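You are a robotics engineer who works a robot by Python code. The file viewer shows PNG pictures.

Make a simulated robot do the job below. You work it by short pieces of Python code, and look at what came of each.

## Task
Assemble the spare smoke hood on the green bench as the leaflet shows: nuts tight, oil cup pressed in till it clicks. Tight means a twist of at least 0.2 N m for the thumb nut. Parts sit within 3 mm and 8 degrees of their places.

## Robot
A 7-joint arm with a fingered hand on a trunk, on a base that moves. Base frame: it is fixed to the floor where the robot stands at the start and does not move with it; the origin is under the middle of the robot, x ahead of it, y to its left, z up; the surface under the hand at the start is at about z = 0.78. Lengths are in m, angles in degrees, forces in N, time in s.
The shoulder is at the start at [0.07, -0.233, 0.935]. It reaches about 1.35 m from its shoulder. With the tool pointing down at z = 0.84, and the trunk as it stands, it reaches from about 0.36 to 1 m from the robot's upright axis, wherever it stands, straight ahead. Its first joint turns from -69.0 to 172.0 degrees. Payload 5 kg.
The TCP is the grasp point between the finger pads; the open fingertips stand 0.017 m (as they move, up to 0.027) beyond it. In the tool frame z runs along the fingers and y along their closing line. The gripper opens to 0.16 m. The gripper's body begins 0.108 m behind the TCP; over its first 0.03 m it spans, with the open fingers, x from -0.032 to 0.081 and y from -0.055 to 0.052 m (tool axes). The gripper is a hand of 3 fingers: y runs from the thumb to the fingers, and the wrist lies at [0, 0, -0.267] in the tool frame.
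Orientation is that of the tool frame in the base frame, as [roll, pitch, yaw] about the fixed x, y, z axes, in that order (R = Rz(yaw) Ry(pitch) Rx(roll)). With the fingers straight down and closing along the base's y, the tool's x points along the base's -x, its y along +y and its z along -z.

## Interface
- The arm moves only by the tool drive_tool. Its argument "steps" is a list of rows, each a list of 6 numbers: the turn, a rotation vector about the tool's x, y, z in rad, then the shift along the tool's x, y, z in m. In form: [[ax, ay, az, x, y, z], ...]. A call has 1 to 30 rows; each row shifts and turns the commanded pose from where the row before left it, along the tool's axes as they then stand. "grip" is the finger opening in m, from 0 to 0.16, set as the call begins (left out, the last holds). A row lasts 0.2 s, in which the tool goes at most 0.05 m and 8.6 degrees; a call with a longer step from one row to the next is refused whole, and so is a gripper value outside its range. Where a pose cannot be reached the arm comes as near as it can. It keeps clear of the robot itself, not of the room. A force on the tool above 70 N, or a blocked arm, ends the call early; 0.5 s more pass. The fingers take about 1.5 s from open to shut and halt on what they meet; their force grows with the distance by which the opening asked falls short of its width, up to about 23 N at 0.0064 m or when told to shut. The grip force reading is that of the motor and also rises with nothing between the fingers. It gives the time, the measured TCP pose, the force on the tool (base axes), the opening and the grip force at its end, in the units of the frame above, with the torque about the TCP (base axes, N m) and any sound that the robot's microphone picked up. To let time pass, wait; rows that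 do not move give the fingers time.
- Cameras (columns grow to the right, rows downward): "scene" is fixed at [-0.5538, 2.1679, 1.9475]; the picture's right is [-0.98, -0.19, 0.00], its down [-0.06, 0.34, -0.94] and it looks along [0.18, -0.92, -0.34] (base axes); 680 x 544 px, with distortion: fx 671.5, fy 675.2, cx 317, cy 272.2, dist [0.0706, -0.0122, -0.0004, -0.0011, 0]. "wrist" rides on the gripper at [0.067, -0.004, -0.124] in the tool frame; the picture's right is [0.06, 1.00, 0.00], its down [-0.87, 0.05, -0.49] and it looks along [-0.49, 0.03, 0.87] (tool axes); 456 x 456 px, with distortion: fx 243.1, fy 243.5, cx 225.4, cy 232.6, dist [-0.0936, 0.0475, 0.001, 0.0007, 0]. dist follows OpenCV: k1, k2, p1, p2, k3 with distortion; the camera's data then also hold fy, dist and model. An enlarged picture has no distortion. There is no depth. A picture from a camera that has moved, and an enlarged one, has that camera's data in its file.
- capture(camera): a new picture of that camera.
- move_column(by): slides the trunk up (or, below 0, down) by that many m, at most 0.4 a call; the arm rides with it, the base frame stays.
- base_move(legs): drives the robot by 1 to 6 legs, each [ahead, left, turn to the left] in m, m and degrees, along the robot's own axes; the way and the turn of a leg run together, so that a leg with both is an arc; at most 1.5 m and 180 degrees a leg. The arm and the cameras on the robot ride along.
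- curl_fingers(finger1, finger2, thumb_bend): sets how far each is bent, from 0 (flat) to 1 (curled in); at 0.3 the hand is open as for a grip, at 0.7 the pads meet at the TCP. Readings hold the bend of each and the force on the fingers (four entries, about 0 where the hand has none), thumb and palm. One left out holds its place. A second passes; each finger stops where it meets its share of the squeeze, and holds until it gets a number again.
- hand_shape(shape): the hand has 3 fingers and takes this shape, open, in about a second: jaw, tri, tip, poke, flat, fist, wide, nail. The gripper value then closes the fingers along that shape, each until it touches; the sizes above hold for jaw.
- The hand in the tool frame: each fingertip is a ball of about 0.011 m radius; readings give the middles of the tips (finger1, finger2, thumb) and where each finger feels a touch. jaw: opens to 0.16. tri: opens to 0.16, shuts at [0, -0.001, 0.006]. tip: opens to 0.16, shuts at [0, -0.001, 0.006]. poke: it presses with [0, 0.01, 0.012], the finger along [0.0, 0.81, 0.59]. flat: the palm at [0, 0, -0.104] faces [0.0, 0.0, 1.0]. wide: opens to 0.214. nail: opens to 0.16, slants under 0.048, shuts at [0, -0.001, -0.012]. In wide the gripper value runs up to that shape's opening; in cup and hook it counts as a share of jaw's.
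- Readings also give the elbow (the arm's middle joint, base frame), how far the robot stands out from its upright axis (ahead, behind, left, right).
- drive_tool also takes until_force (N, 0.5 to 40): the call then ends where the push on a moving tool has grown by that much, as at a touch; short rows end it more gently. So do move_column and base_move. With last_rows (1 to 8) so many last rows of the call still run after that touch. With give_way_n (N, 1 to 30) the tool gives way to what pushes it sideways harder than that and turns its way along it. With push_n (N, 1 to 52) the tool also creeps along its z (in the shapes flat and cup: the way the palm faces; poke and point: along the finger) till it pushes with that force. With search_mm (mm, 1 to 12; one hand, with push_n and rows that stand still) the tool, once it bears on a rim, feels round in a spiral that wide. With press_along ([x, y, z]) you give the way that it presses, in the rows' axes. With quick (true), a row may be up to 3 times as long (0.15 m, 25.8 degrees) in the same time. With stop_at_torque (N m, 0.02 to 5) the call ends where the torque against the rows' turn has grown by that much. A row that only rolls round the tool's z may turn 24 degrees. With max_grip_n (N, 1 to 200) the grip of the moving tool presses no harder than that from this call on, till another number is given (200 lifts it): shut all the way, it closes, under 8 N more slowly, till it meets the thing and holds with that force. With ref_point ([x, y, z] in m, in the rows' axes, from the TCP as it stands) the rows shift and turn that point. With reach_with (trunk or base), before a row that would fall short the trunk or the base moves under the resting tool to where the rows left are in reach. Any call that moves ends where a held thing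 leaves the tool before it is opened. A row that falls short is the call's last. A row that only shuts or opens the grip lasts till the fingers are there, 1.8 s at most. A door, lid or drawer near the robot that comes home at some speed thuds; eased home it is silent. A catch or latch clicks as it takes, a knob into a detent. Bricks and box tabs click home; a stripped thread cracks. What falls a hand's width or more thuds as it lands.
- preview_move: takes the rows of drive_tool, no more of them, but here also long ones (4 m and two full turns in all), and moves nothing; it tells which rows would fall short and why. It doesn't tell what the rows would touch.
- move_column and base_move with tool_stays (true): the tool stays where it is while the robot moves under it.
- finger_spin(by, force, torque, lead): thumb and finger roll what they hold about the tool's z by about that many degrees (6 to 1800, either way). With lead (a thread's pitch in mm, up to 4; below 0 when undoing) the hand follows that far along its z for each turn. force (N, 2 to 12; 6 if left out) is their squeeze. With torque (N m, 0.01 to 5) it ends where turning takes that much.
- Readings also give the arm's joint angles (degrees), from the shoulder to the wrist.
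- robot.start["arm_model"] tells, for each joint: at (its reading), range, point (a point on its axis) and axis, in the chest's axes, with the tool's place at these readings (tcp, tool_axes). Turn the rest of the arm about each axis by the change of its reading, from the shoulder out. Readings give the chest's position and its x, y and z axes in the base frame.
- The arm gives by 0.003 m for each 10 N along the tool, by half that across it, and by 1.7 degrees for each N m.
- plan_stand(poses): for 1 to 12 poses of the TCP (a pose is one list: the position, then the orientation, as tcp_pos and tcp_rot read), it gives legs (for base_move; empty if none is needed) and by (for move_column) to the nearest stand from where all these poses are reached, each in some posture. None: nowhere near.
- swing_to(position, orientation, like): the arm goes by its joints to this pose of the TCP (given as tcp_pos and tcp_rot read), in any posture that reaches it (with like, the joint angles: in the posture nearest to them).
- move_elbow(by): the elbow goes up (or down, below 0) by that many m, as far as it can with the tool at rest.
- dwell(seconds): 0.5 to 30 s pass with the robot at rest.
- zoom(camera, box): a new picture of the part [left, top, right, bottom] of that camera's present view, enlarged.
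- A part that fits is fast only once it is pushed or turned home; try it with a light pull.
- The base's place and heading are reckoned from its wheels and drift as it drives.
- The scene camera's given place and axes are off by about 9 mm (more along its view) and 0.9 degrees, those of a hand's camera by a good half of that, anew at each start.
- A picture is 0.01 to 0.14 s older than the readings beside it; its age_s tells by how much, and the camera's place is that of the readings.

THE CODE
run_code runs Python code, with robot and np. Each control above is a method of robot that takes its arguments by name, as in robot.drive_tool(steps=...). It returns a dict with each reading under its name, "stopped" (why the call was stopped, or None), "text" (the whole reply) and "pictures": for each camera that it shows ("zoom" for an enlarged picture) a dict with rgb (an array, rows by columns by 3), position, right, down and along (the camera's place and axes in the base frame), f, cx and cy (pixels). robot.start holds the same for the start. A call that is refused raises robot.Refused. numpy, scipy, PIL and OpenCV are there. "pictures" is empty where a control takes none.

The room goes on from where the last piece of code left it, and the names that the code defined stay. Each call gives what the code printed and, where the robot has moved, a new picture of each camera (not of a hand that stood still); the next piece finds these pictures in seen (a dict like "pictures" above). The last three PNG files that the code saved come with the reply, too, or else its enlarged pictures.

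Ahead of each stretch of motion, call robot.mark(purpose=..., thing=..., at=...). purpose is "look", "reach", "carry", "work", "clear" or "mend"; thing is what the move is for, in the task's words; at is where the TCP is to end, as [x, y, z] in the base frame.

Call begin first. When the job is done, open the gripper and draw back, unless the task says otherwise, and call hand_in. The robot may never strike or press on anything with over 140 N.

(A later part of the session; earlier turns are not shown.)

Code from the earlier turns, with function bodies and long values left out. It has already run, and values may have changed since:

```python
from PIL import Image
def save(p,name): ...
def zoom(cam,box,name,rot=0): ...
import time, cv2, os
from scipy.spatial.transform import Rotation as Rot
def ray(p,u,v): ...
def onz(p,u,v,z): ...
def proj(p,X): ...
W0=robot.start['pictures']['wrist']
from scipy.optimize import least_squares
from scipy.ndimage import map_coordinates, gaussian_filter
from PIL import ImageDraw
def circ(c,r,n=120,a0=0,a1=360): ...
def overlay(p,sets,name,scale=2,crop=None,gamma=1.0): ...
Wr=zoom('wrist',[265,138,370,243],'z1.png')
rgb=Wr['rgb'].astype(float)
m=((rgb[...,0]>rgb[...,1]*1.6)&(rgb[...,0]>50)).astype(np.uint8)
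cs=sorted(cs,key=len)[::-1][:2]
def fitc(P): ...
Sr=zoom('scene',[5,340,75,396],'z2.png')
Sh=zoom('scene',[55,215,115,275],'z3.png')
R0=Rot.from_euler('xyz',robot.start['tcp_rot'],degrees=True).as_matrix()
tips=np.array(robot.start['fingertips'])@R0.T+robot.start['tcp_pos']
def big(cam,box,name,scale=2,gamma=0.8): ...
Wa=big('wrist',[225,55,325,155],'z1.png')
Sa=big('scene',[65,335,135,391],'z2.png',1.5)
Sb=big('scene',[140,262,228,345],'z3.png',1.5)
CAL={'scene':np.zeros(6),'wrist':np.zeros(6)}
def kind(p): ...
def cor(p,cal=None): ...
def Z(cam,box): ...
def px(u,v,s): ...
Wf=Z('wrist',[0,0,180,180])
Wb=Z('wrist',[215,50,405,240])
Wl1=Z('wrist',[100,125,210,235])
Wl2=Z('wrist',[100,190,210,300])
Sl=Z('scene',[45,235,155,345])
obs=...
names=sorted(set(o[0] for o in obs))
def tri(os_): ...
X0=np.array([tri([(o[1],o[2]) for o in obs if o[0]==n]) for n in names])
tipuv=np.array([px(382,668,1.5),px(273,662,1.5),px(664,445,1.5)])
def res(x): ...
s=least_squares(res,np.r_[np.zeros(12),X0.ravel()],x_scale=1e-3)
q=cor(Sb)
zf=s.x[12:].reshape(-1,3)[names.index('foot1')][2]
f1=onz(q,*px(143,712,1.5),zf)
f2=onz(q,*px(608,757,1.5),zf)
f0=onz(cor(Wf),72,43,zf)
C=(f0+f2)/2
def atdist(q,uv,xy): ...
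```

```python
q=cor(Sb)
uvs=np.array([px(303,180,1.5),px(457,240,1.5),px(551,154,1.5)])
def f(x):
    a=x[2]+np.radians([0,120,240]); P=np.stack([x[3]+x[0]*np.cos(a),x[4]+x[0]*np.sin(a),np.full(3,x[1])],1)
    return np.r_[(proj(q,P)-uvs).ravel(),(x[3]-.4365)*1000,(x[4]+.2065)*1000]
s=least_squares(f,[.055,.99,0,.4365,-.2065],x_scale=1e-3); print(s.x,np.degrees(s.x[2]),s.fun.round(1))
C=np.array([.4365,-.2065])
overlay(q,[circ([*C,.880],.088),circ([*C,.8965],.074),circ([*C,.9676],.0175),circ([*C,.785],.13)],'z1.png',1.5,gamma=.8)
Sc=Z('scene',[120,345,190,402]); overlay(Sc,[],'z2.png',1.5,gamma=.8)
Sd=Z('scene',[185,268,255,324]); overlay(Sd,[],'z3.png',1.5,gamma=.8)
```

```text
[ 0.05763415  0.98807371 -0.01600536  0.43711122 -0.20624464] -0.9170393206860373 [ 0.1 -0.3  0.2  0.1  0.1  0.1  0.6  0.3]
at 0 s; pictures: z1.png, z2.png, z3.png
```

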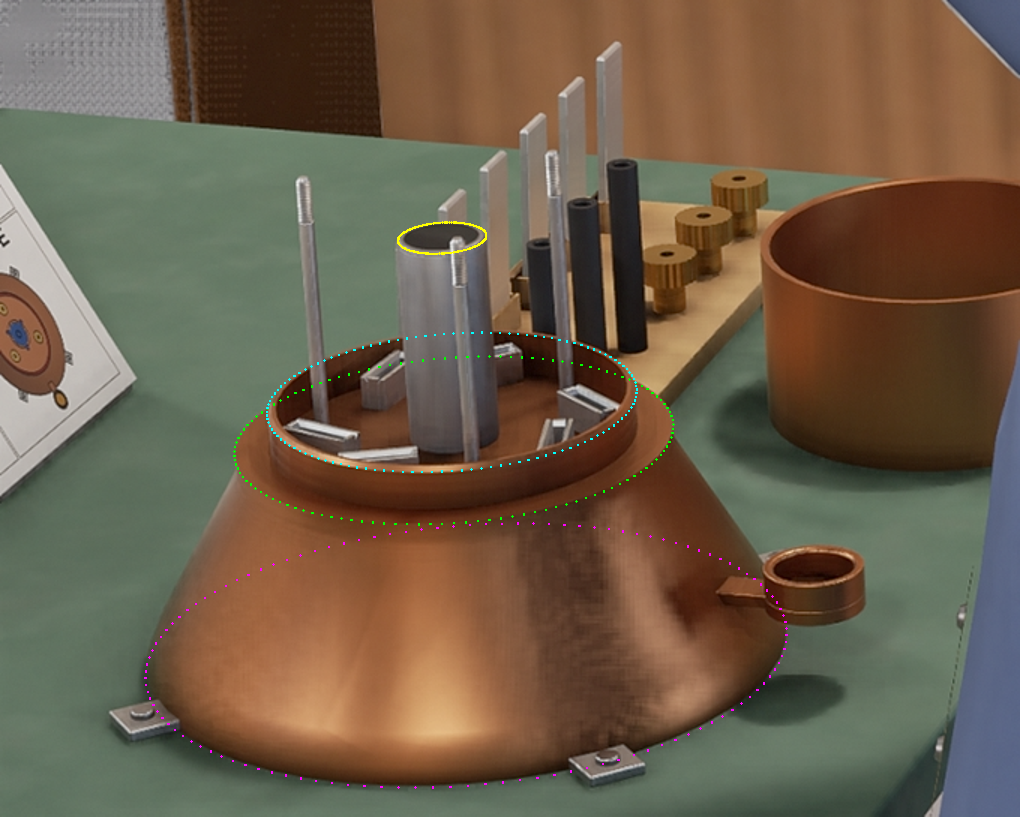

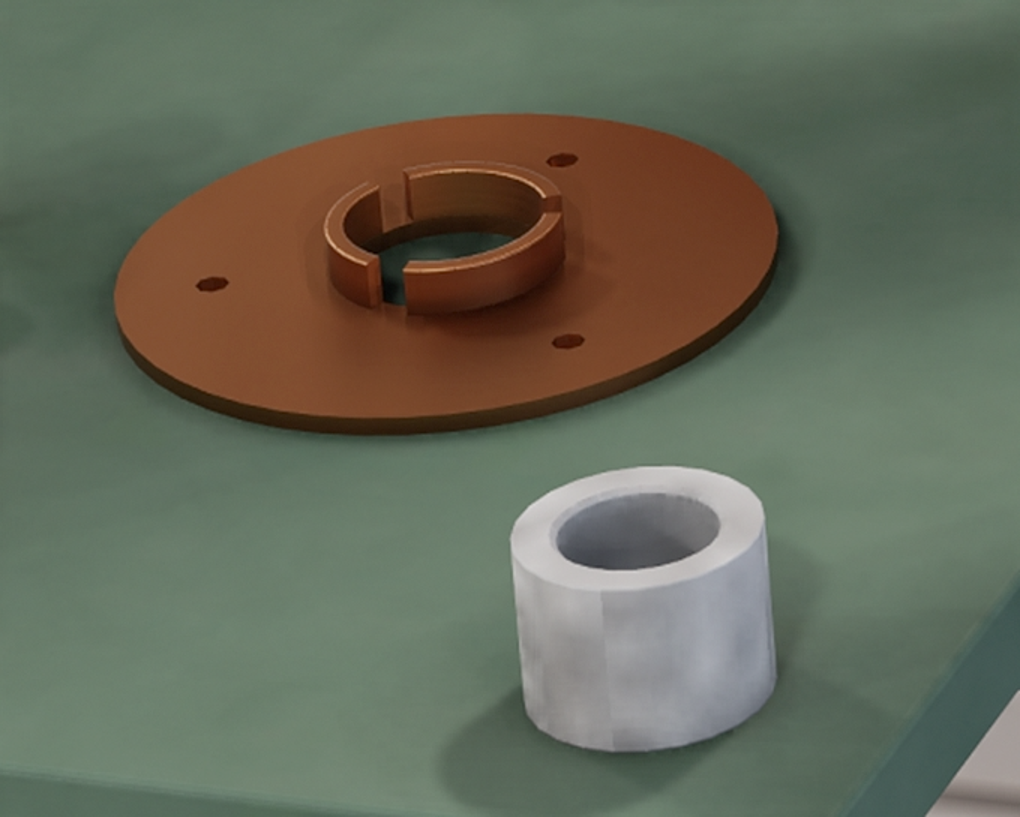

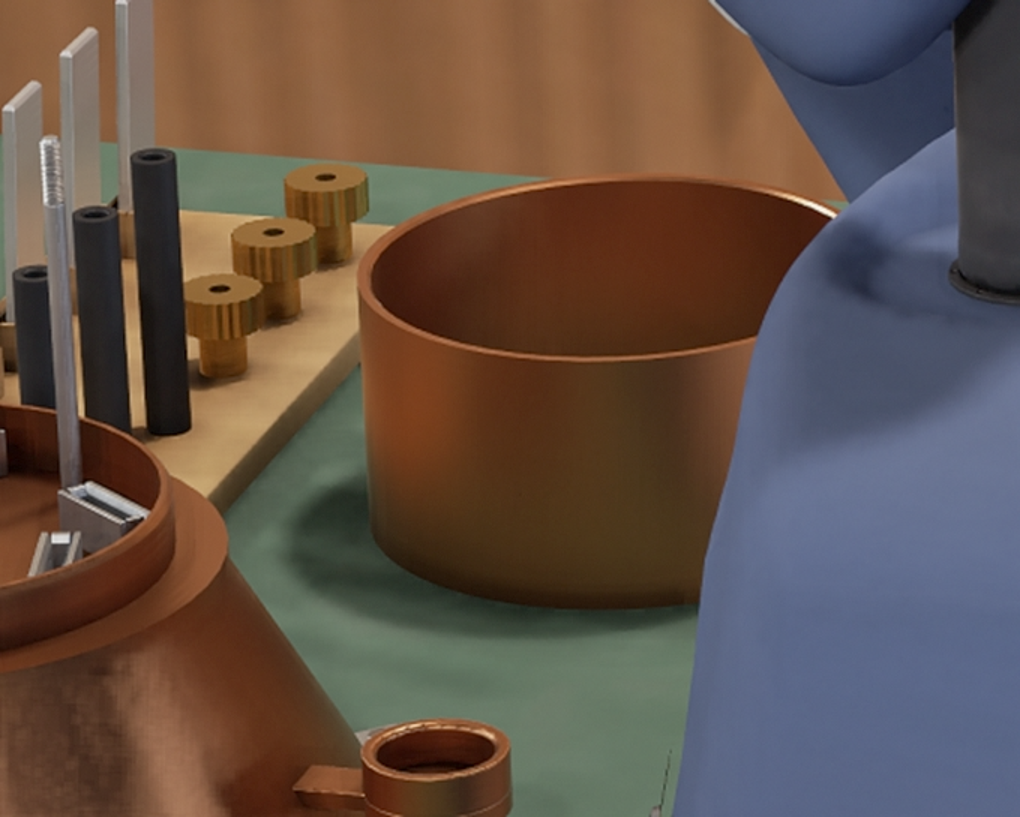

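```python
from scipy.spatial.transform import Slerp
ST={'r':robot.start}; LOG=[]
def upd(r,tag=''):
    ST['r']=r; LOG.append((tag,{k:v for k,v in r.items() if k!='pictures'})); return r
def pose():
    r=ST['r']; return np.array(r['tcp_pos']),Rot.from_euler('xyz',r['tcp_rot'],degrees=True).as_matrix()
def RD(psi): return Rot.from_euler('z',psi,degrees=True).as_matrix()@np.diag([-1.,1,-1])
def psi_of(R): return np.degrees(np.arctan2(R[1,1],R[0,1]))-90
def show(r=None):
    r=r or ST['r']
    print('t',r['time_s'],'pos',r['tcp_pos'],'rot',r['tcp_rot'],'F',r['wrist_force'],'T',r['wrist_torque'],'w',r['grip_width'],'gf',r['finger_force'],'stopped',r['stopped'])
    print('   tips',r['fingertips'],'ff',r['finger forces'],'q',r['joint angles'],{k:v for k,v in r.items() if k not in robot.start and k not in('pictures','text')})
def rows_from(poses,start=None):
    p,R=start or pose(); out=[]
    for p2,R2 in poses:
        out.append([*Rot.from_matrix(R.T@R2).as_rotvec(),*(R.T@(p2-p))]); p,R=p2,R2
    return [[float(v) for v in r] for r in out]
def path(wps,R1=None,vmax=0.045,wmax=8.0,blend=0.05,rs=(0,1),start=None,acc=0.018,vend=0.0):
    """smooth path through waypoints with rounded corners; the turn is spread over the share rs of the way"""
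    p0,R0=start or pose(); R1=R0 if R1 is None else R1
    P=[p0]+[np.array(w,float) for w in wps]; pts=[P[0]]
    for i in range(1,len(P)-1):
        a,b,c=P[i-1],P[i],P[i+1]; la,lc=np.linalg.norm(b-a),np.linalg.norm(c-b)
        bl=blend[i-1] if hasattr(blend,'__len__') else blend
        da=min(bl,la*(0.5 if i>1 else 0.95)); dc=min(bl,lc*(0.5 if i<len(P)-2 else 0.95))
        s=b+(a-b)/max(la,1e-9)*da; e=b+(c-b)/max(lc,1e-9)*dc
        for t in np.linspace(0,1,20): pts.append((1-t)**2*s+2*t*(1-t)*b+t*t*e)
    pts.append(P[-1]); pts=np.array(pts)
    L=np.r_[0,np.cumsum(np.linalg.norm(np.diff(pts,axis=0),axis=1)+1e-9)]
    u=np.linspace(0,1,600); X=np.stack([np.interp(u*L[-1],L,pts[:,k]) for k in range(3)],1)
    rv=Rot.from_matrix(R1@R0.T).as_rotvec() if not isinstance(R1,tuple) else None
    if rv is None: rv=np.array(R1[0]); Rend=R1[1]
    else: Rend=R1
    w=np.clip((u-rs[0])/(rs[1]-rs[0]),0,1); w=0.5*w+0.5*w*w*(3-2*w)
    ang=np.degrees(np.linalg.norm(rv))
    cost=np.r_[0,np.cumsum(np.maximum(np.linalg.norm(np.diff(X,axis=0),axis=1),np.diff(w)*ang/wmax*vmax)+1e-12)]
    T=cost[-1]; n=1
    while True:
        v=np.array([min(vmax,acc*(i+0.7),vend+acc*(n-1-i+0.5)) for i in range(n)])
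        if v.sum()>=T: break
        n+=1
    s=np.cumsum(v)/v.sum()*T; uu=np.interp(s,cost,u); out=[]
    Rres=Rot.from_matrix(Rend@(Rot.from_rotvec(rv).as_matrix()@R0).T).as_rotvec()
    for x in uu:
        k=np.interp(x,u,w)
        out.append((np.array([np.interp(x,u,X[:,j]) for j in range(3)]),Rot.from_rotvec(Rres*k).as_matrix()@Rot.from_rotvec(rv*k).as_matrix()@R0))
    return out
def go(wps,R1=None,grip=None,tag='',pre=False,extra=0,dk={},**kw):
    rows=rows_from(path(wps,R1,**kw))+[[0.]*6]*extra
    if pre:
        print(len(rows),'rows:',robot.preview_move(steps=rows[:30])['text']); return
    assert len(rows)<=30,len(rows)
    a=dict(dk)
    if grip is not None: a['grip']=float(grip)
    r=upd(robot.drive_tool(steps=rows,**a),tag); show(r); return r
def edges(p,c,r,a0=0,a1=360,n=72,w=5,sign=0,ch=None,thr=4,sig=0.8):
    q=cor(p); P=circ(c,r,n,a0,a1); uv=proj(q,P); uv2=proj(q,circ(c,r,n,a0+.2,a1+.2)); uo=proj(q,circ(c,r*1.01,n,a0,a1))
    t=uv2-uv; t/=np.linalg.norm(t,axis=1)[:,None]; nn=np.stack([t[:,1],-t[:,0]],1); nn*=np.sign(((uo-uv)*nn).sum(1))[:,None]
    im=gaussian_filter(p['rgb'].astype(float),(sig,sig,0)); s=np.arange(-w,w+.01,.25); out=[]
    H,Wd=im.shape[:2]
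    for a,b,tt in zip(uv,nn,t):
        if not(w+2<a[0]<Wd-w-3 and w+2<a[1]<H-w-3): continue
        pr=0
        for k in(-1,0,1):
            xy=a+k*tt+s[:,None]*b
            pr=pr+np.stack([map_coordinates(im[...,j],[xy[:,1],xy[:,0]],order=1) for j in range(3)],1)/3
        g=(pr[4:]-pr[:-4]); ss=s[2:-2]
        gg=np.linalg.norm(g,axis=1) if sign==0 else sign*(g@(np.array(ch) if ch is not None else np.ones(3)/1.732))
        i=np.argmax(gg)
        if 1<i<len(gg)-2 and gg[i]>thr:
            ww=np.clip(gg[i-2:i+3]-gg[i]*.7,0,None); out.append(a+b*(ww@ss[i-2:i+3])/ww.sum())
    return np.array(out).reshape(-1,2)
def rays(q,uv):
    uv=np.atleast_2d(uv)
    if 'dist' in q: return np.array(q['position']),np.array([ray(q,*a)[1] for a in uv])
    d=np.outer((uv[:,0]-q['cx'])/q['f'],q['right'])+np.outer((uv[:,1]-q['cy'])/q['f'],q['down'])+q['along']
    return np.array(q['position']),d
def onzs(q,uv,z):
    o,d=rays(q,uv); return o+d*((z-o[2])/d[:,2])[:,None]
def cres(q,uv,c,r):
    f=lambda a: np.linalg.norm(onzs(q,a,c[2])[:,:2]-c[:2],axis=1)-r
    e=f(uv); return e/np.hypot(f(uv+[.5,0])-f(uv-[.5,0]),f(uv+[0,.5])-f(uv-[0,.5]))
def fitcirc(views,c,r,fixz=False,fixr=False):
    c=np.array(c,float); qs=[(cor(p),uv) for p,uv in views]
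    def f(x): return np.concatenate([cres(q,uv,x[:3],x[3]) for q,uv in qs]+[[(x[2]-c[2])*(1e6 if fixz else 10),(x[3]-r)*(1e6 if fixr else 10)]])
    s=least_squares(f,[*c,r],x_scale=1e-3,loss='soft_l1',f_scale=.5); return s.x[:3],s.x[3],np.median(np.abs(s.fun))
for p in (Wr,Sr):
    c,r=np.array([.797,.219,.793]),.0875
    for w in(12,6):
        e=edges(p,c,r,w=w,sign=-1,ch=(1,0,0)); c,r,m=fitcirc([(p,e)],c,r,fixz=True)
    print(c,r,m)
ringc=c
robot.mark(purpose='reach',thing='red ring',at=[0.797,0.218,0.797])
r=upd(robot.hand_shape(shape='wide')); show()
go([[0.797,0.218,1.0],[0.797,0.218,0.90]],RD(-9),blend=0.09,grip=0.205)
```

```text
[0.7937297  0.21582577 0.793     ] 0.08681962203694267 0.13785347247942856
[0.79161495 0.21816433 0.793     ] 0.08679257415815185 0.4482680104401574
t 0.9 pos [0.6945, 0.0102, 1.1548] rot [179.9, -0.1, 180.0] F [-0.4, -0.3, -1.5] T [0.02, -0.01, 0.03] w 0.2126 gf 0.0 stopped None
   tips [[0.0149, 0.1172, -0.012], [-0.0143, 0.1175, -0.0109], [-0.0008, -0.1186, -0.0145]] ff [0.1, 0.0, 0.0, 0.0, 0.0, 0.0] q [155.8, 3.8, -129.9, 78.9, -83.7, 69.1, 53.6] {}
t 4.3 pos [0.7965, 0.2184, 0.8984] rot [-179.7, 0.1, 170.9] F [0.3, 0.6, -0.4] T [-0.03, -0.02, 0.01] w 0.202 gf 0.1 stopped None
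   tips [[0.0147, 0.1124, -0.009], [-0.0149, 0.1127, -0.0082], [-0.0003, -0.1153, -0.0104]] ff [0.0, 0.0, 0.0, 0.0, 0.0, 0.0] q [132.4, -8.8, -121.4, 70.1, -69.4, 51.6, 85.5] {"joints allow a turn about the tool's z of": [90.0, -110.0]}
at 4 s; pictures: scene, wrist
```

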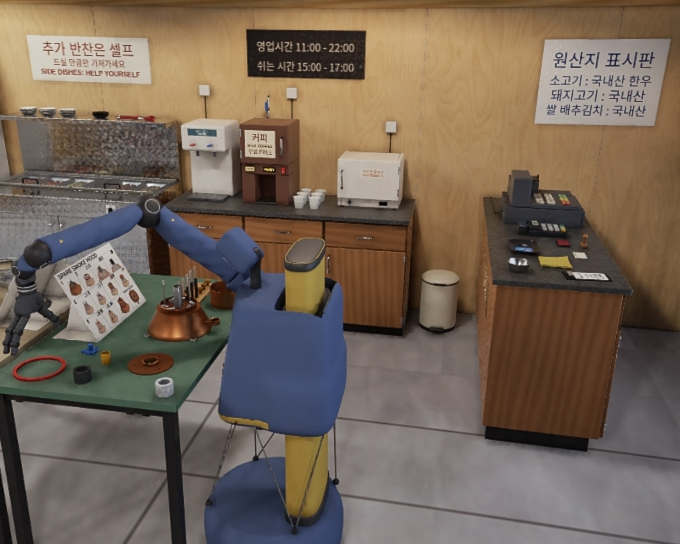

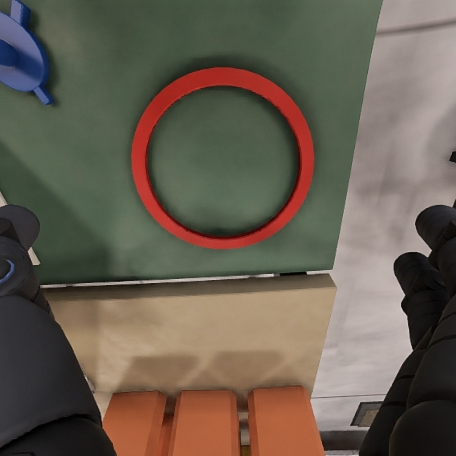

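```python
W1=Z('wrist',[120,55,325,260]); W1c=Z('wrist',[0,0,115,115]); W1f=seen['wrist']
Sh1=Z('scene',[0,270,110,390])
c,r=np.array([.7937,.216,.793]),.0868
for w in(12,5):
    e1=edges(W1,c,r,w=w,sign=-1,ch=(1,0,0)); c,r,m=fitcirc([(W1,e1)],c,r,fixz=True)
print(c,r,m)
e0=edges(Wr,[.7937,.2158,.793],.0868,w=4,sign=-1,ch=(1,0,0)); es=edges(Sr,[.7916,.218,.793],.0868,w=4,sign=-1,ch=(1,0,0))
print(fitcirc([(W1,e1),(Wr,e0)],c,r))
overlay(cor(W1),[e1,circ(c,r),circ(c,.075)],'z1.png',2)
p,R=pose(); tips1=np.array(ST['r']['fingertips'])@R.T+p
overlay(cor(Sh1),[tips1],'z2.png',1.5,gamma=.7)
overlay(cor(W1f),[tips1],'z3.png',2,gamma=.6)
```

```text
[0.79354966 0.2178114  0.793     ] 0.08707119560375766 0.19732754953698378
(array([0.79426274, 0.21747784, 0.79056222]), np.float64(0.08781409502845712), np.float64(0.5385503481218429))
at 4 s; pictures: z1.png, z2.png, z3.png
```

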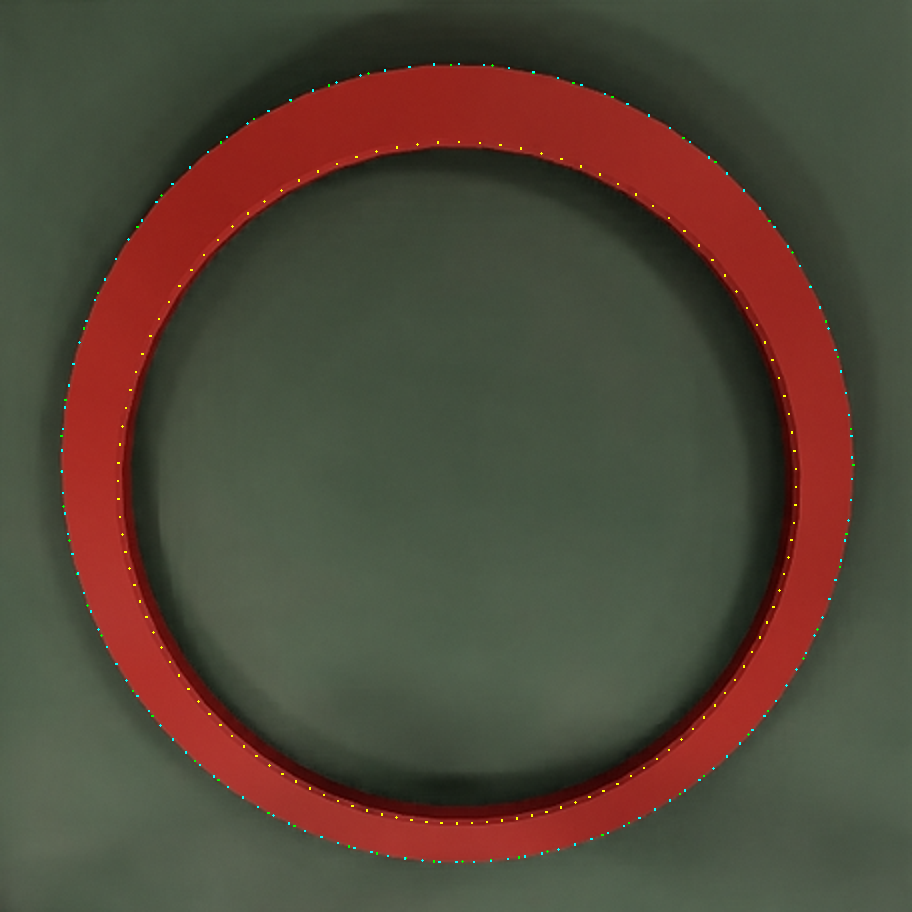

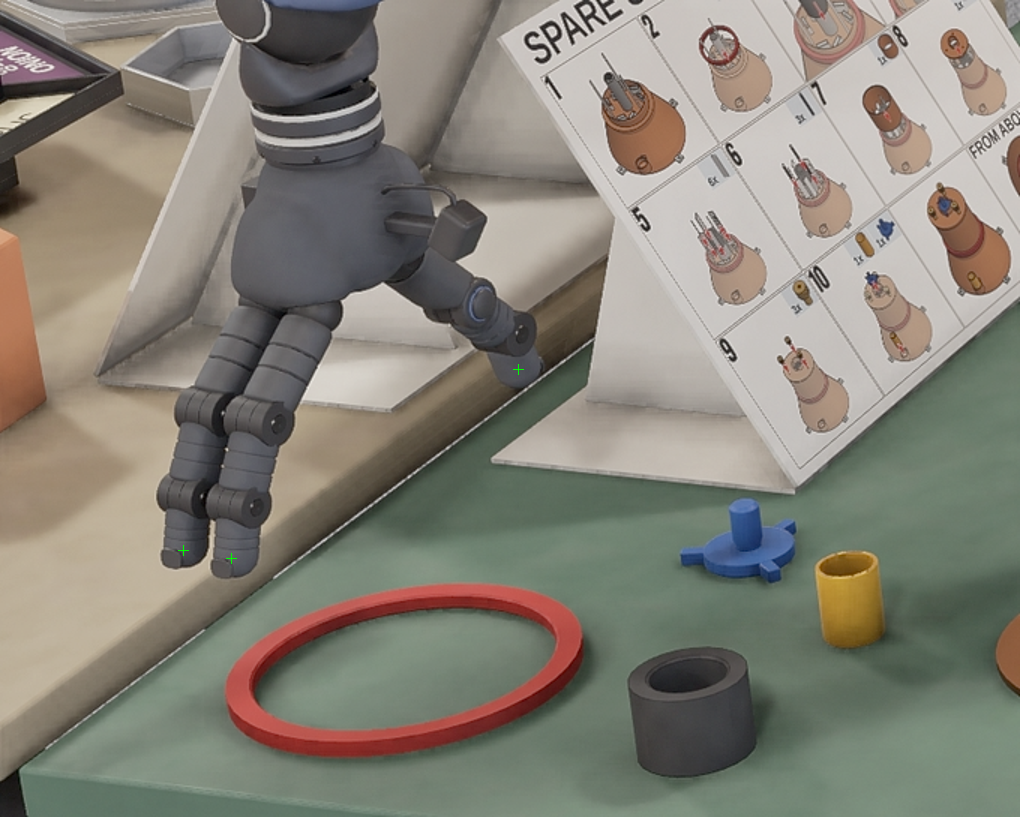

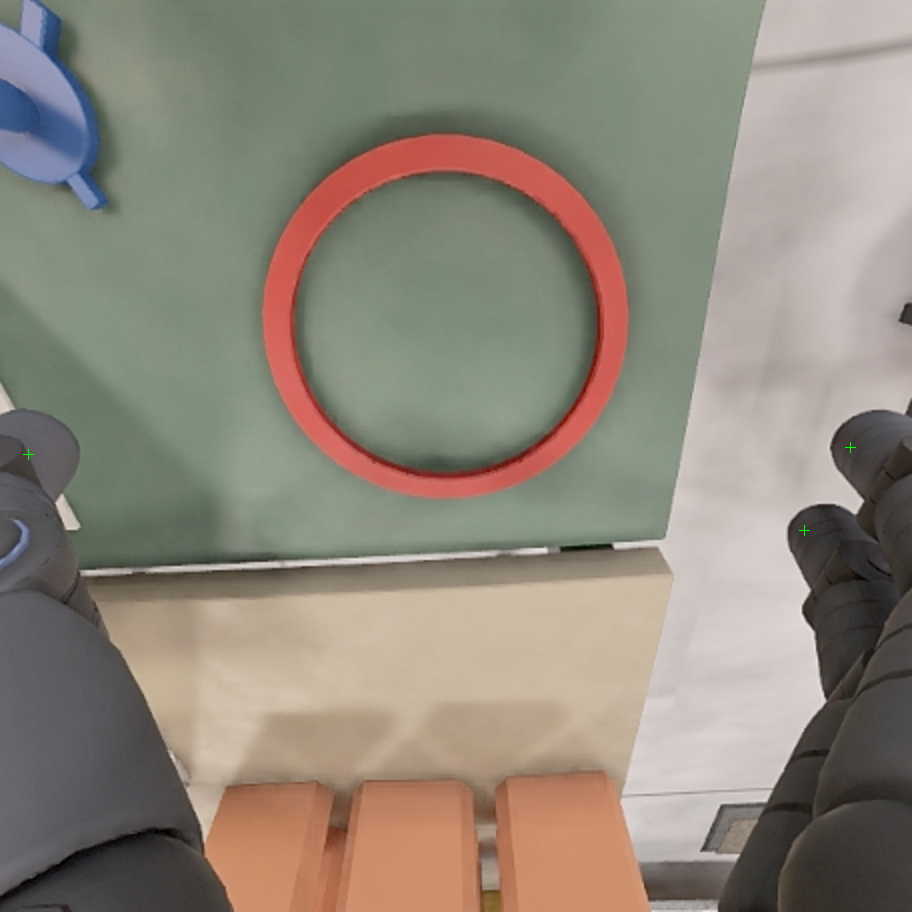

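```python
def sph_outline(q,c,r,n=72,a0=0,a1=360):
    o=np.array(q['position']); d=c-o; D=np.linalg.norm(d); d/=D
    e1=np.array(q['right'])-d*(d@q['right']); e1/=np.linalg.norm(e1); e2=np.cross(d,e1)
    cc=o+d*(D-r*r/D); rr=r*np.sqrt(1-r*r/D/D); a=np.radians(np.linspace(a0,a1,n))
    return cc+rr*(np.outer(np.cos(a),e1)+np.outer(np.sin(a),e2))
rr=robot.capture(camera='wrist'); print({k:v for k,v in rr.items() if k not in('pictures','text')})
T1a=Z('wrist',[0,185,80,265]); T1b=Z('wrist',[366,195,456,285])
for T,n in((T1a,'z1.png'),(T1b,'z2.png')):
    q=cor(T); overlay(q,[sph_outline(q,t,.011) for t in tips1],n,2,gamma=.55)
q=cor(W0); overlay(q,[sph_outline(q,t,.011) for t in tips],'z3.png',2.2,gamma=.55)
```

```text
{'stopped': None, 'taken': ''}
at 4 s; pictures: z1.png, z2.png, z3.png
```

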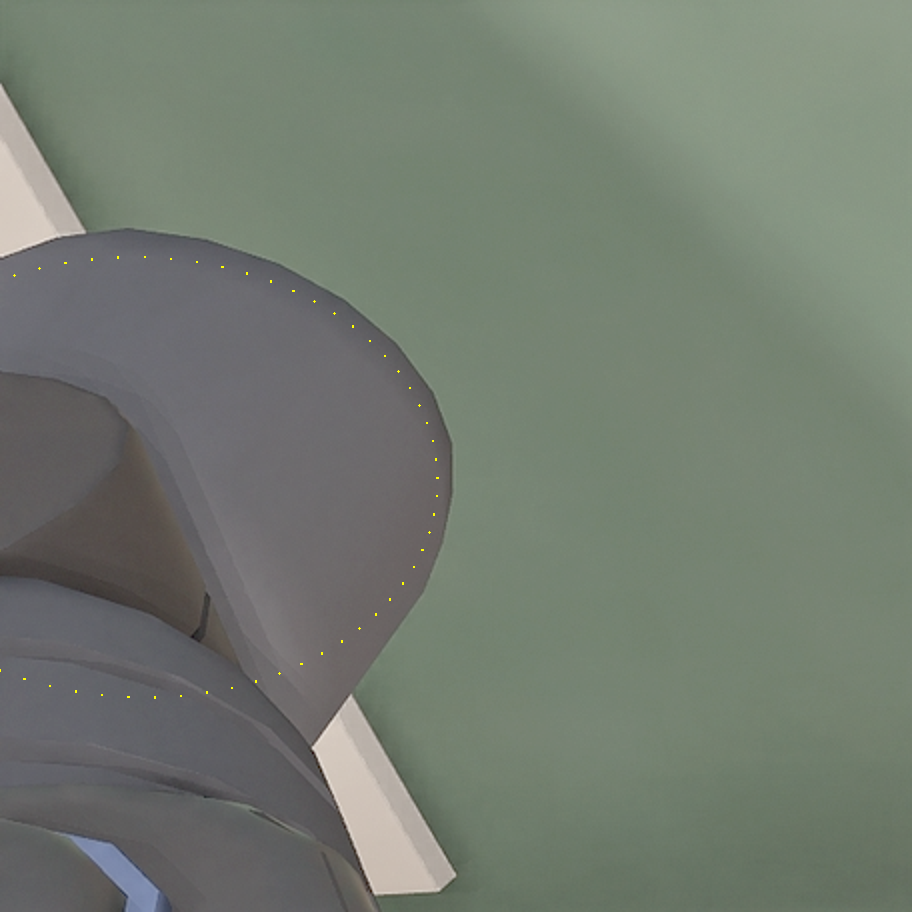

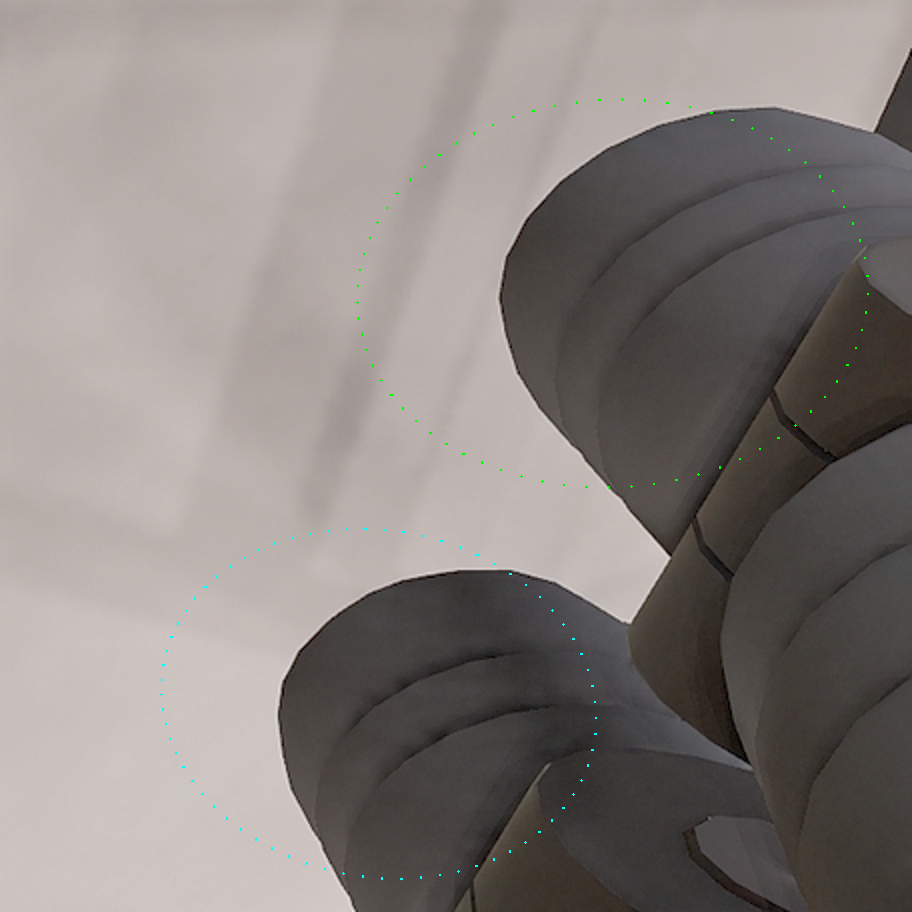

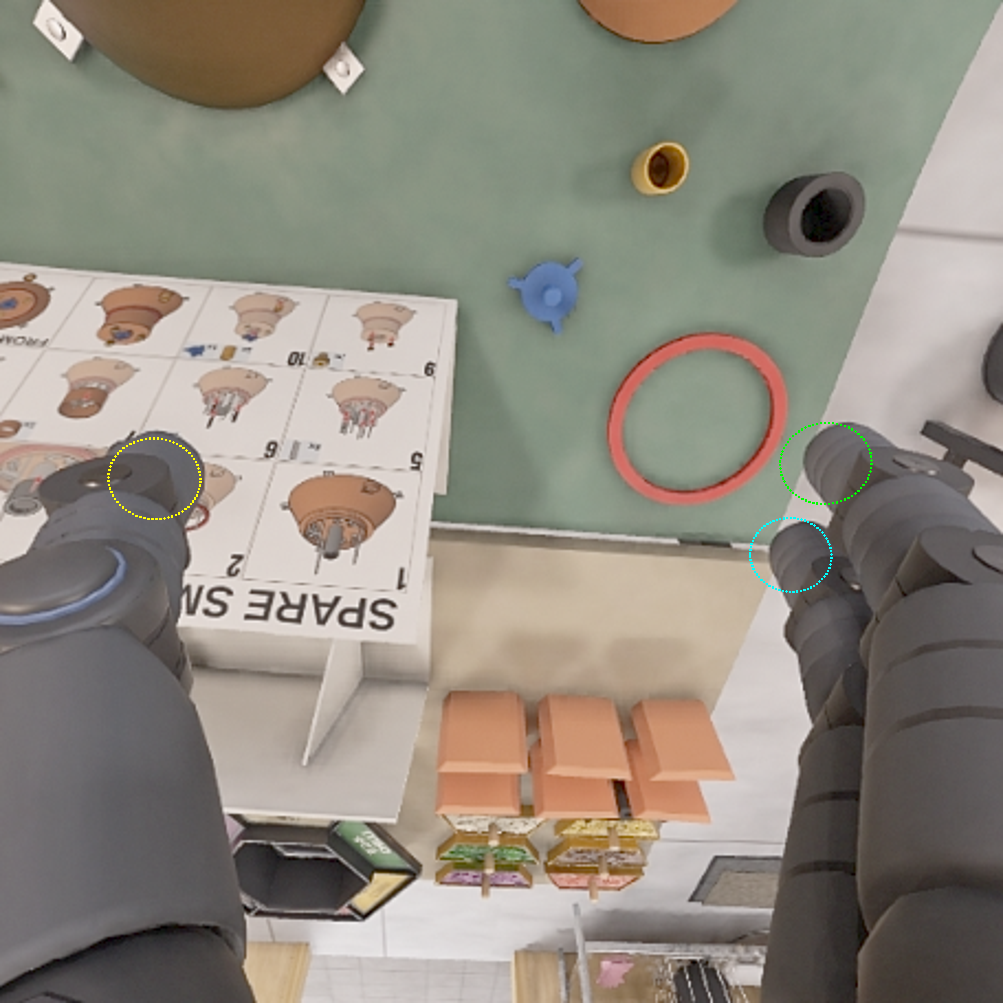

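```python
def snap(p,uv,w=5,sign=0,ch=None,thr=3,sig=0.8):
    uv=np.array(uv,float); t=np.gradient(uv,axis=0); t/=np.linalg.norm(t,axis=1)[:,None]; nn=np.stack([t[:,1],-t[:,0]],1)
    im=gaussian_filter(p['rgb'].astype(float),(sig,sig,0)); s=np.arange(-w,w+.01,.25); out=[]; H,Wd=im.shape[:2]
    for a,b,tt in zip(uv,nn,t):
        if not(w+2<a[0]<Wd-w-3 and w+2<a[1]<H-w-3): continue
        pr=0
        for k in(-1,0,1):
            xy=a+k*tt+s[:,None]*b
            pr=pr+np.stack([map_coordinates(im[...,j],[xy[:,1],xy[:,0]],order=1) for j in range(3)],1)/3
        g=(pr[4:]-pr[:-4]); ss=s[2:-2]
        gg=np.linalg.norm(g,axis=1) if sign==0 else sign*(g@(np.array(ch) if ch is not None else np.ones(3)/1.732))
        i=np.argmax(gg)
        if 1<i<len(gg)-2 and gg[i]>thr:
            ww=np.clip(gg[i-2:i+3]-gg[i]*.7,0,None); out.append(a+b*(ww@ss[i-2:i+3])/ww.sum())
    return np.array(out).reshape(-1,2)
def poly(pts,s,n=20):
    P=np.array([px(*a,s) for a in pts]); L=np.r_[0,np.cumsum(np.linalg.norm(np.diff(P,axis=0),axis=1))]; u=np.linspace(0,L[-1],n)
    return np.stack([np.interp(u,L,P[:,0]),np.interp(u,L,P[:,1])],1)
sth=snap(T1a,poly([(55,238),(130,228),(205,240),(280,265),(345,300),(397,345),(433,392),(452,443),(452,490),(443,540)],2),w=4)
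sf1=snap(T1b,poly([(735,110),(660,127),(610,148),(560,183),(525,222),(507,255),(500,298),(506,340),(520,375)],2),w=4)
sf2=snap(T1b,poly([(470,571),(405,580),(345,608),(300,650),(283,682),(279,715),(283,750)],2),w=4)
SPH=[(T1a,sth,tips1[2],'rt'),(T1b,sf1,tips1[0],'rf'),(T1b,sf2,tips1[1],'rf')]
SPH+=[(W0,snap(W0,poly([(140,433),(160,432),(180,439),(195,453),(203,475)],2.2,8),w=2.5),tips[2],'rt'),
(W0,snap(W0,poly([(840,424),(822,430),(810,442),(805,460),(808,475)],2.2,8),w=2.5),tips[0],'rf'),
(W0,snap(W0,poly([(798,521),(783,526),(772,538),(769,553)],2.2,6),w=2.5),tips[1],'rf')]
PTS=list(obs)
TIPS_S=[(Sh,tips,tipuv),(Sh1,tips1,np.array([px(234,557,1.5),px(186,548,1.5),px(516,366,1.5)]))]
PAR={n:X for n,X in zip(names,np.array([tri([(cor(o[1]),o[2]) for o in obs if o[0]==n]) for n in names]))}
PAR['ring']=np.array([.7937,.217,.792,.0873]); PAR['rt']=np.array([.012]); PAR['rf']=np.array([.011])
es=edges(Sr,[.7916,.218,.793],.0868,n=60,w=4,sign=-1,ch=(1,0,0))
CIR=[('ring',W1,e1),('ring',Wr,e0),('ring',Sr,es)]
PRI={'rt':(np.array([.012]),np.array([.0005])),'rf':(np.array([.011]),np.array([.0005]))}
def skey(p): return tuple(np.round(np.r_[p['position'],p['along']],4))
NOISE={}
def corn(p,cal,nz):
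    q=cor(p,cal)
    if nz is not None:
        # error of the read pose: a shift and a turn about the TCP region
        piv=q['position']+q['along']*0.14; Rn=Rot.from_rotvec(nz[:3]).as_matrix()
        q['position']=piv+Rn@(q['position']-piv)+nz[3:]
        for k in('right','down','along'): q[k]=Rn@q[k]
    return q
def sres(q,uv,c,r):
    o,d=rays(q,uv); d=d/np.linalg.norm(d,axis=1)[:,None]; v=c-o; D=np.linalg.norm(v)
    return (np.arccos(d@v/D)-np.arcsin(r/D))*D*1000
def BA(sp=0.0003,sr=0.001,verbose=True,apply=True):
    used=sorted(set([o[0] for o in PTS]+[o[0] for o in CIR]+[o[3] for o in SPH]))
    keys=sorted(set(skey(o[1]) for o in PTS+CIR if kind(o[1])=='wrist'))
    idx={}; n=12
    for k in used: idx[k]=slice(n,n+len(PAR[k])); n+=len(PAR[k])
    for k in keys: idx[k]=slice(n,n+6); n+=6
    x0=np.zeros(n); x0[:6]=CAL['scene']; x0[6:12]=CAL['wrist']
    for k in used: x0[idx[k]]=PAR[k]
    def Q(p,x): return cor(p,x[:6]) if kind(p)=='scene' else corn(p,x[6:12],x[idx[skey(p)]])
    def parts(x):
        out=[]
        for nme,p,uv in PTS: out.append((nme,(proj(Q(p,x),x[idx[nme]][:3])[0]-uv)/0.8))
        for nme,p,uv in CIR: out.append((nme,cres(Q(p,x),uv,x[idx[nme]][:3],x[idx[nme]][3])/0.5*min(1,np.sqrt(12/len(uv)))))
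        for p,uv,c,k in SPH: out.append(('sph',sres(cor(p,x[6:12]),uv,c,x[idx[k]][0])/0.3*np.sqrt(2/len(uv))))
        for p,T,uv in TIPS_S: out.append(('tips',((proj(cor(p,x[:6]),T)-uv)/p['f']*2.2/0.0012).ravel()))
        return out
    def f(x):
        r=[a[1] for a in parts(x)]+[x[:3]/.01,x[3:6]/.007,x[6:9]/.006,x[9:12]/.004]
        for k in used:
            if k in PRI: r.append((x[idx[k]]-PRI[k][0])/PRI[k][1])
        for k in keys: r.append(x[idx[k]]/np.r_[[sr]*3,[sp]*3])
        return np.concatenate(r)
    s=least_squares(f,x0,x_scale=1e-3,loss='soft_l1',f_scale=1.5,max_nfev=40); x=s.x
    sd=np.sqrt(np.diag(np.linalg.pinv(s.jac.T@s.jac)))
    if apply:
        CAL['scene']=x[:6].copy(); CAL['wrist']=x[6:12].copy()
        for k in used: PAR[k]=x[idx[k]].copy()
        for k in keys: NOISE[k]=x[idx[k]].copy()
    if verbose:
        print('scene',x[:6].round(4),'wrist',x[6:12].round(4),'sd',sd[6:12].round(4))
        for k in used: print(' ',k,x[idx[k]].round(4),sd[idx[k]].round(4))
        print([(a,round(float(np.sqrt(np.mean(b**2))),1)) for a,b in parts(x)])
        for k in keys: print('  stand',k[:3],(x[idx[k]]*1000).round(1))
BA()
for T,n in((T1a,'z1.png'),(T1b,'z2.png')):
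    q=cor(T); overlay(q,[sph_outline(q,t,r) for t,r in zip(tips1,[PAR['rf'][0]]*2+[PAR['rt'][0]])],n,1.2,gamma=.55)
```

```text
scene [-0.0004  0.0095 -0.0045  0.0064 -0.004  -0.0002] wrist [-0.0035  0.0075 -0.0003 -0.003  -0.0015  0.0073] sd [0.002  0.0018 0.0019 0.0005 0.0004 0.0005]
  black [0.6084 0.258  0.8228] [0.0007 0.0009 0.0007]
  cap [0.6858 0.0563 0.813 ] [0.0006 0.0007 0.0007]
  cup [0.588  0.1283 0.8216] [0.0006 0.0008 0.0007]
  foot1 [ 0.5391 -0.1118  0.787 ] [0.0009 0.0011 0.001 ]
  l1 [ 0.7003 -0.0322  0.7913] [0.0007 0.0008 0.0008]
  l2 [ 0.8503 -0.027   1.043 ] [0.0008 0.0005 0.0008]
  rf [0.0104] [0.0004]
  ring [0.796  0.2143 0.7886 0.087 ] [0.0005 0.0005 0.0006 0.0001]
  rt [0.0121] [0.0003]
[('cap', 0.5), ('cap', 0.5), ('cup', 0.2), ('cup', 0.2), ('foot1', 0.4), ('foot1', 0.5), ('black', 1.8), ('black', 0.6), ('l1', 0.6), ('l1', 0.5), ('l2', 0.1), ('l2', 0.1), ('ring', 0.2), ('ring', 0.1), ('ring', 0.2), ('sph', 0.3), ('sph', 0.3), ('sph', 0.9), ('sph', 0.6), ('sph', 0.8), ('sph', 1.1), ('tips', 0.9), ('tips', 0.6)]
  stand (np.float64(0.627), np.float64(0.006), np.float64(1.2797)) [ 0.9  0.3  0.2 -0.1  0.1  0.2]
  stand (np.float64(0.7295), np.float64(0.2256), np.float64(1.0248)) [-0.2 -0.3  0.   0.2 -0.1 -0. ]
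at 4 s; pictures: z1.png, z2.png
```

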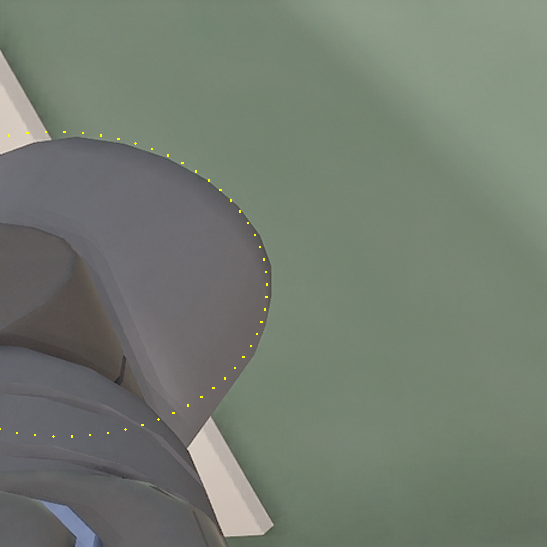

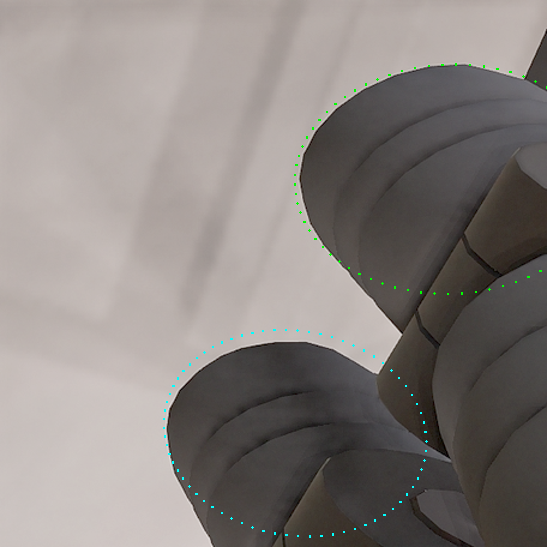

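```python
go([[0.796,0.2143,0.84],[0.796,0.2143,0.799]],RD(-9),grip=0.186,blend=0.03)
def touch(d,n,f,back=None,grip=None,**k):
    p,R=pose(); d=np.array(d,float); rows=[[0,0,0,*map(float,R.T@d/n)]]*n; a=dict(k)
    if back is not None: rows=rows+[[0,0,0,*map(float,R.T@np.array(back,float))]]; a['last_rows']=1
    if grip is not None: a['grip']=grip
    r=upd(robot.drive_tool(steps=rows,until_force=f,**a),'touch'); show(r); return r
r=touch([0,0,-0.014],7,2.0)
print(r['text'])
```

```text
t 5.8 pos [0.7968, 0.2154, 0.8002] rot [179.6, -0.2, 171.3] F [0.6, 0.0, -0.6] T [0.03, -0.03, 0.06] w 0.1853 gf 0.0 stopped None
   tips [[0.0153, 0.1037, -0.0012], [-0.0156, 0.1041, -0.0011], [0.0003, -0.1047, -0.0028]] ff [0.0, 0.0, 0.0, 0.1, 0.0, 0.0] q [126.3, -6.4, -120.5, 76.2, -64.4, 42.9, 91.5] {"joints allow a turn about the tool's z of": [90.0, -140.0]}
t 7.4 pos [0.7947, 0.2159, 0.7881] rot [179.6, -0.2, 171.3] F [-0.7, 0.6, 1.4] T [-0.06, 0.03, 0.01] w 0.1853 gf 0.1 stopped None
   tips [[0.0153, 0.1037, -0.0012], [-0.0156, 0.1041, -0.0011], [0.0003, -0.1047, -0.0028]] ff [0.4, 0.4, 0.0, 0.0, 1.1, 0.1] q [125.4, -6.2, -120.2, 76.9, -64.1, 41.6, 92.1] {'touch': [None, [-0.0151, 0.1043, 0.0079], [0.0001, -0.1049, 0.0083]], "joints allow a turn about the tool's z of": [90.0, -140.0]}
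time_s: 7.4
tcp_pos: [0.7947, 0.2159, 0.7881]
tcp_rot: [179.6, -0.2, 171.3]
wrist_force: [-0.7, 0.6, 1.4]
wrist_torque: [-0.06, 0.03, 0.01]
grip_width: 0.1853
finger_force: 0.1
shape: wide
bend: [0.2, 0.2, 0.12]
finger forces: [0.4, 0.4, 0.0, 0.0, 1.1, 0.1]
fingertips: [[0.0153, 0.1037, -0.0012], [-0.0156, 0.1041, -0.0011], [0.0003, -0.1047, -0.0028]]
touch: [-, [-0.0151, 0.1043, 0.0079], [0.0001, -0.1049, 0.0083]]
joint angles: [125.4, -6.2, -120.2, 76.9, -64.1, 41.6, 92.1]
elbow: [0.532, -0.14, 1.2412]
joints allow a turn about the tool's z of: [90.0, -140.0]
trunk travel left (down, up): [-0.325, 0.615]
robot x, y, heading: [0.0011, 0.0007, 0.2]
stands out: [0.853, 0.28, 0.335, 0.31]
chest position: [0.0052, -0.0008, 0.9332]
chest axes: [[1.0, 0.0, -0.0048], [0.0, 1.0, 0.0007], [0.0048, -0.0007, 1.0]]
at 7 s; pictures: scene, wrist
```

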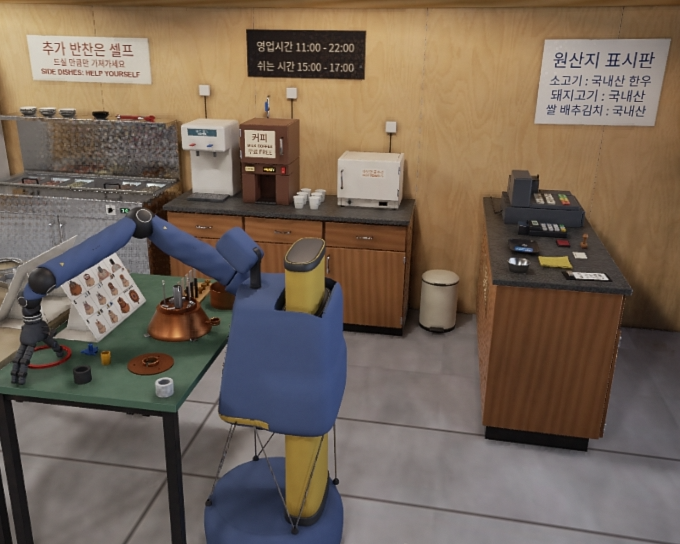

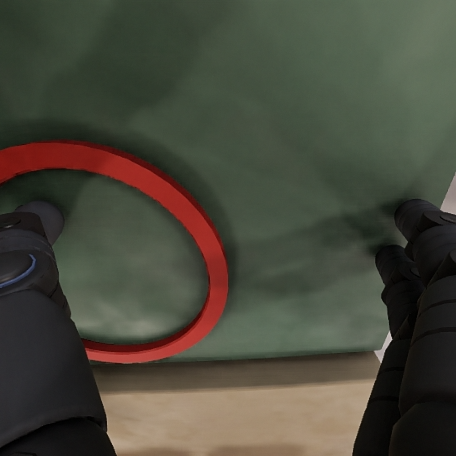

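```python
print(sorted(os.listdir('.')))
print(r['pictures'].keys())
Sx=Z('scene',[0,315,110,403]); overlay(Sx,[],'z1.png',1.5,gamma=.8)
```

```text
['.link', '.mark', '.new', '.shown', 'now.json', 'pics', 'printed.txt', 'z1.png', 'z2.png', 'z3.png']
dict_keys([])
at 7 s; pictures: z1.png
```

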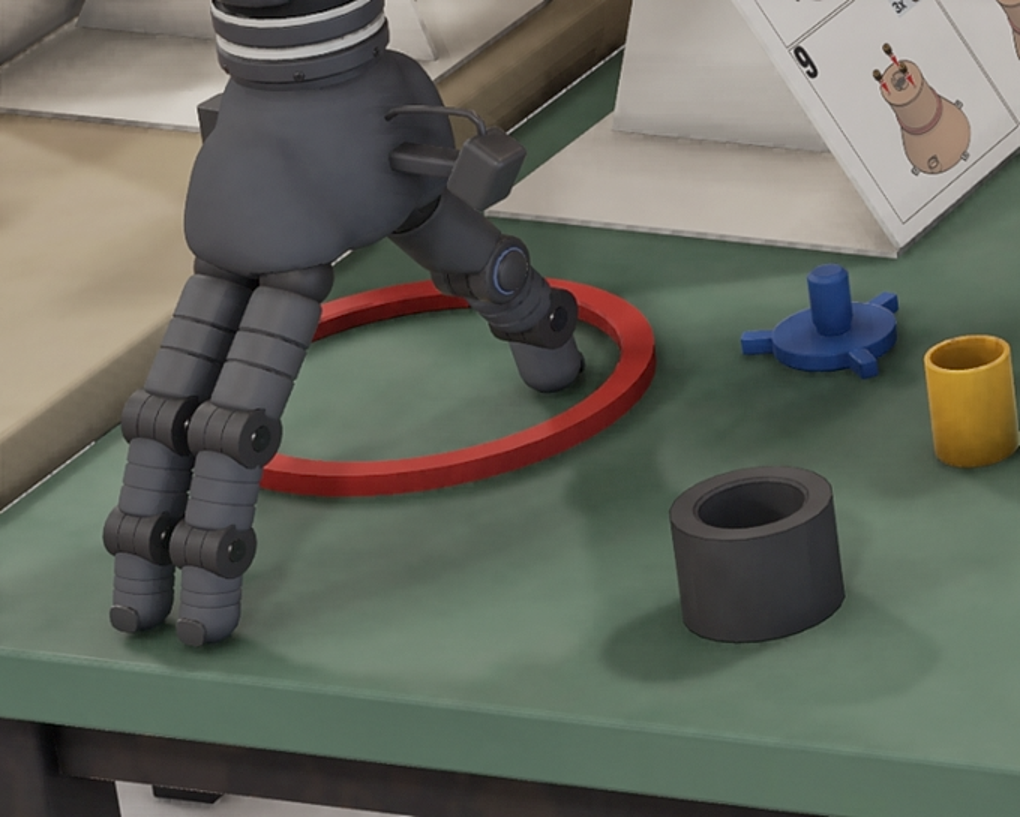

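```python
W2=Z('wrist',[0,130,240,370])
q=cor(Sx); P=np.array([onz(q,*px(*a,1.5),.7875) for a in [(654,345),(560,282),(430,281),(340,298),(330,477),(450,468),(560,435),(630,392)]]); print(fitc(P))
c,r_,_=fitc(P); c=np.r_[c,.7875]; r_=.087
for w in (10,4):
    e=edges(W2,c,r_,w=w,sign=-1,ch=(1,0,0),thr=10); c,r_,m=fitcirc([(W2,e)],c,.087,fixz=True,fixr=True)
print(c,r_,m)
print(fitcirc([(W2,e)],c,.087,fixr=True))
overlay(cor(W2),[e,circ(c,r_)],'z1.png',2)
overlay(cor(Sx),[circ(c,r_)],'z2.png',1.5)
for a in [(492,213),(895,255),(615,112)]: print(onz(q,*px(*a,1.5),.782))
print(onz(q,*px(829,272,1.5),.813),onz(q,*px(967,353,1.5),.8216),onz(q,*px(751,498,1.5),.8228))
```

```text
(array([0.82644977, 0.12490051]), np.float64(0.08775585752925795), np.float64(0.0008740226284110575))
[0.82572377 0.12389241 0.7875    ] 0.0870000002441161 0.14257101685094034
(array([0.82571932, 0.12389181, 0.78750773]), np.float64(0.08700000000000184), np.float64(0.1482927228329705))
[ 0.88529142 -0.02547134  0.782     ]
[ 0.70008373 -0.02146219  0.782     ]
[ 0.88718084 -0.12859969  0.782     ]
[0.68524562 0.05606152 0.813     ] [0.58871453 0.12716622 0.8216    ] [0.6107012 0.2545034 0.8228   ]
at 7 s; pictures: z1.png, z2.png
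```

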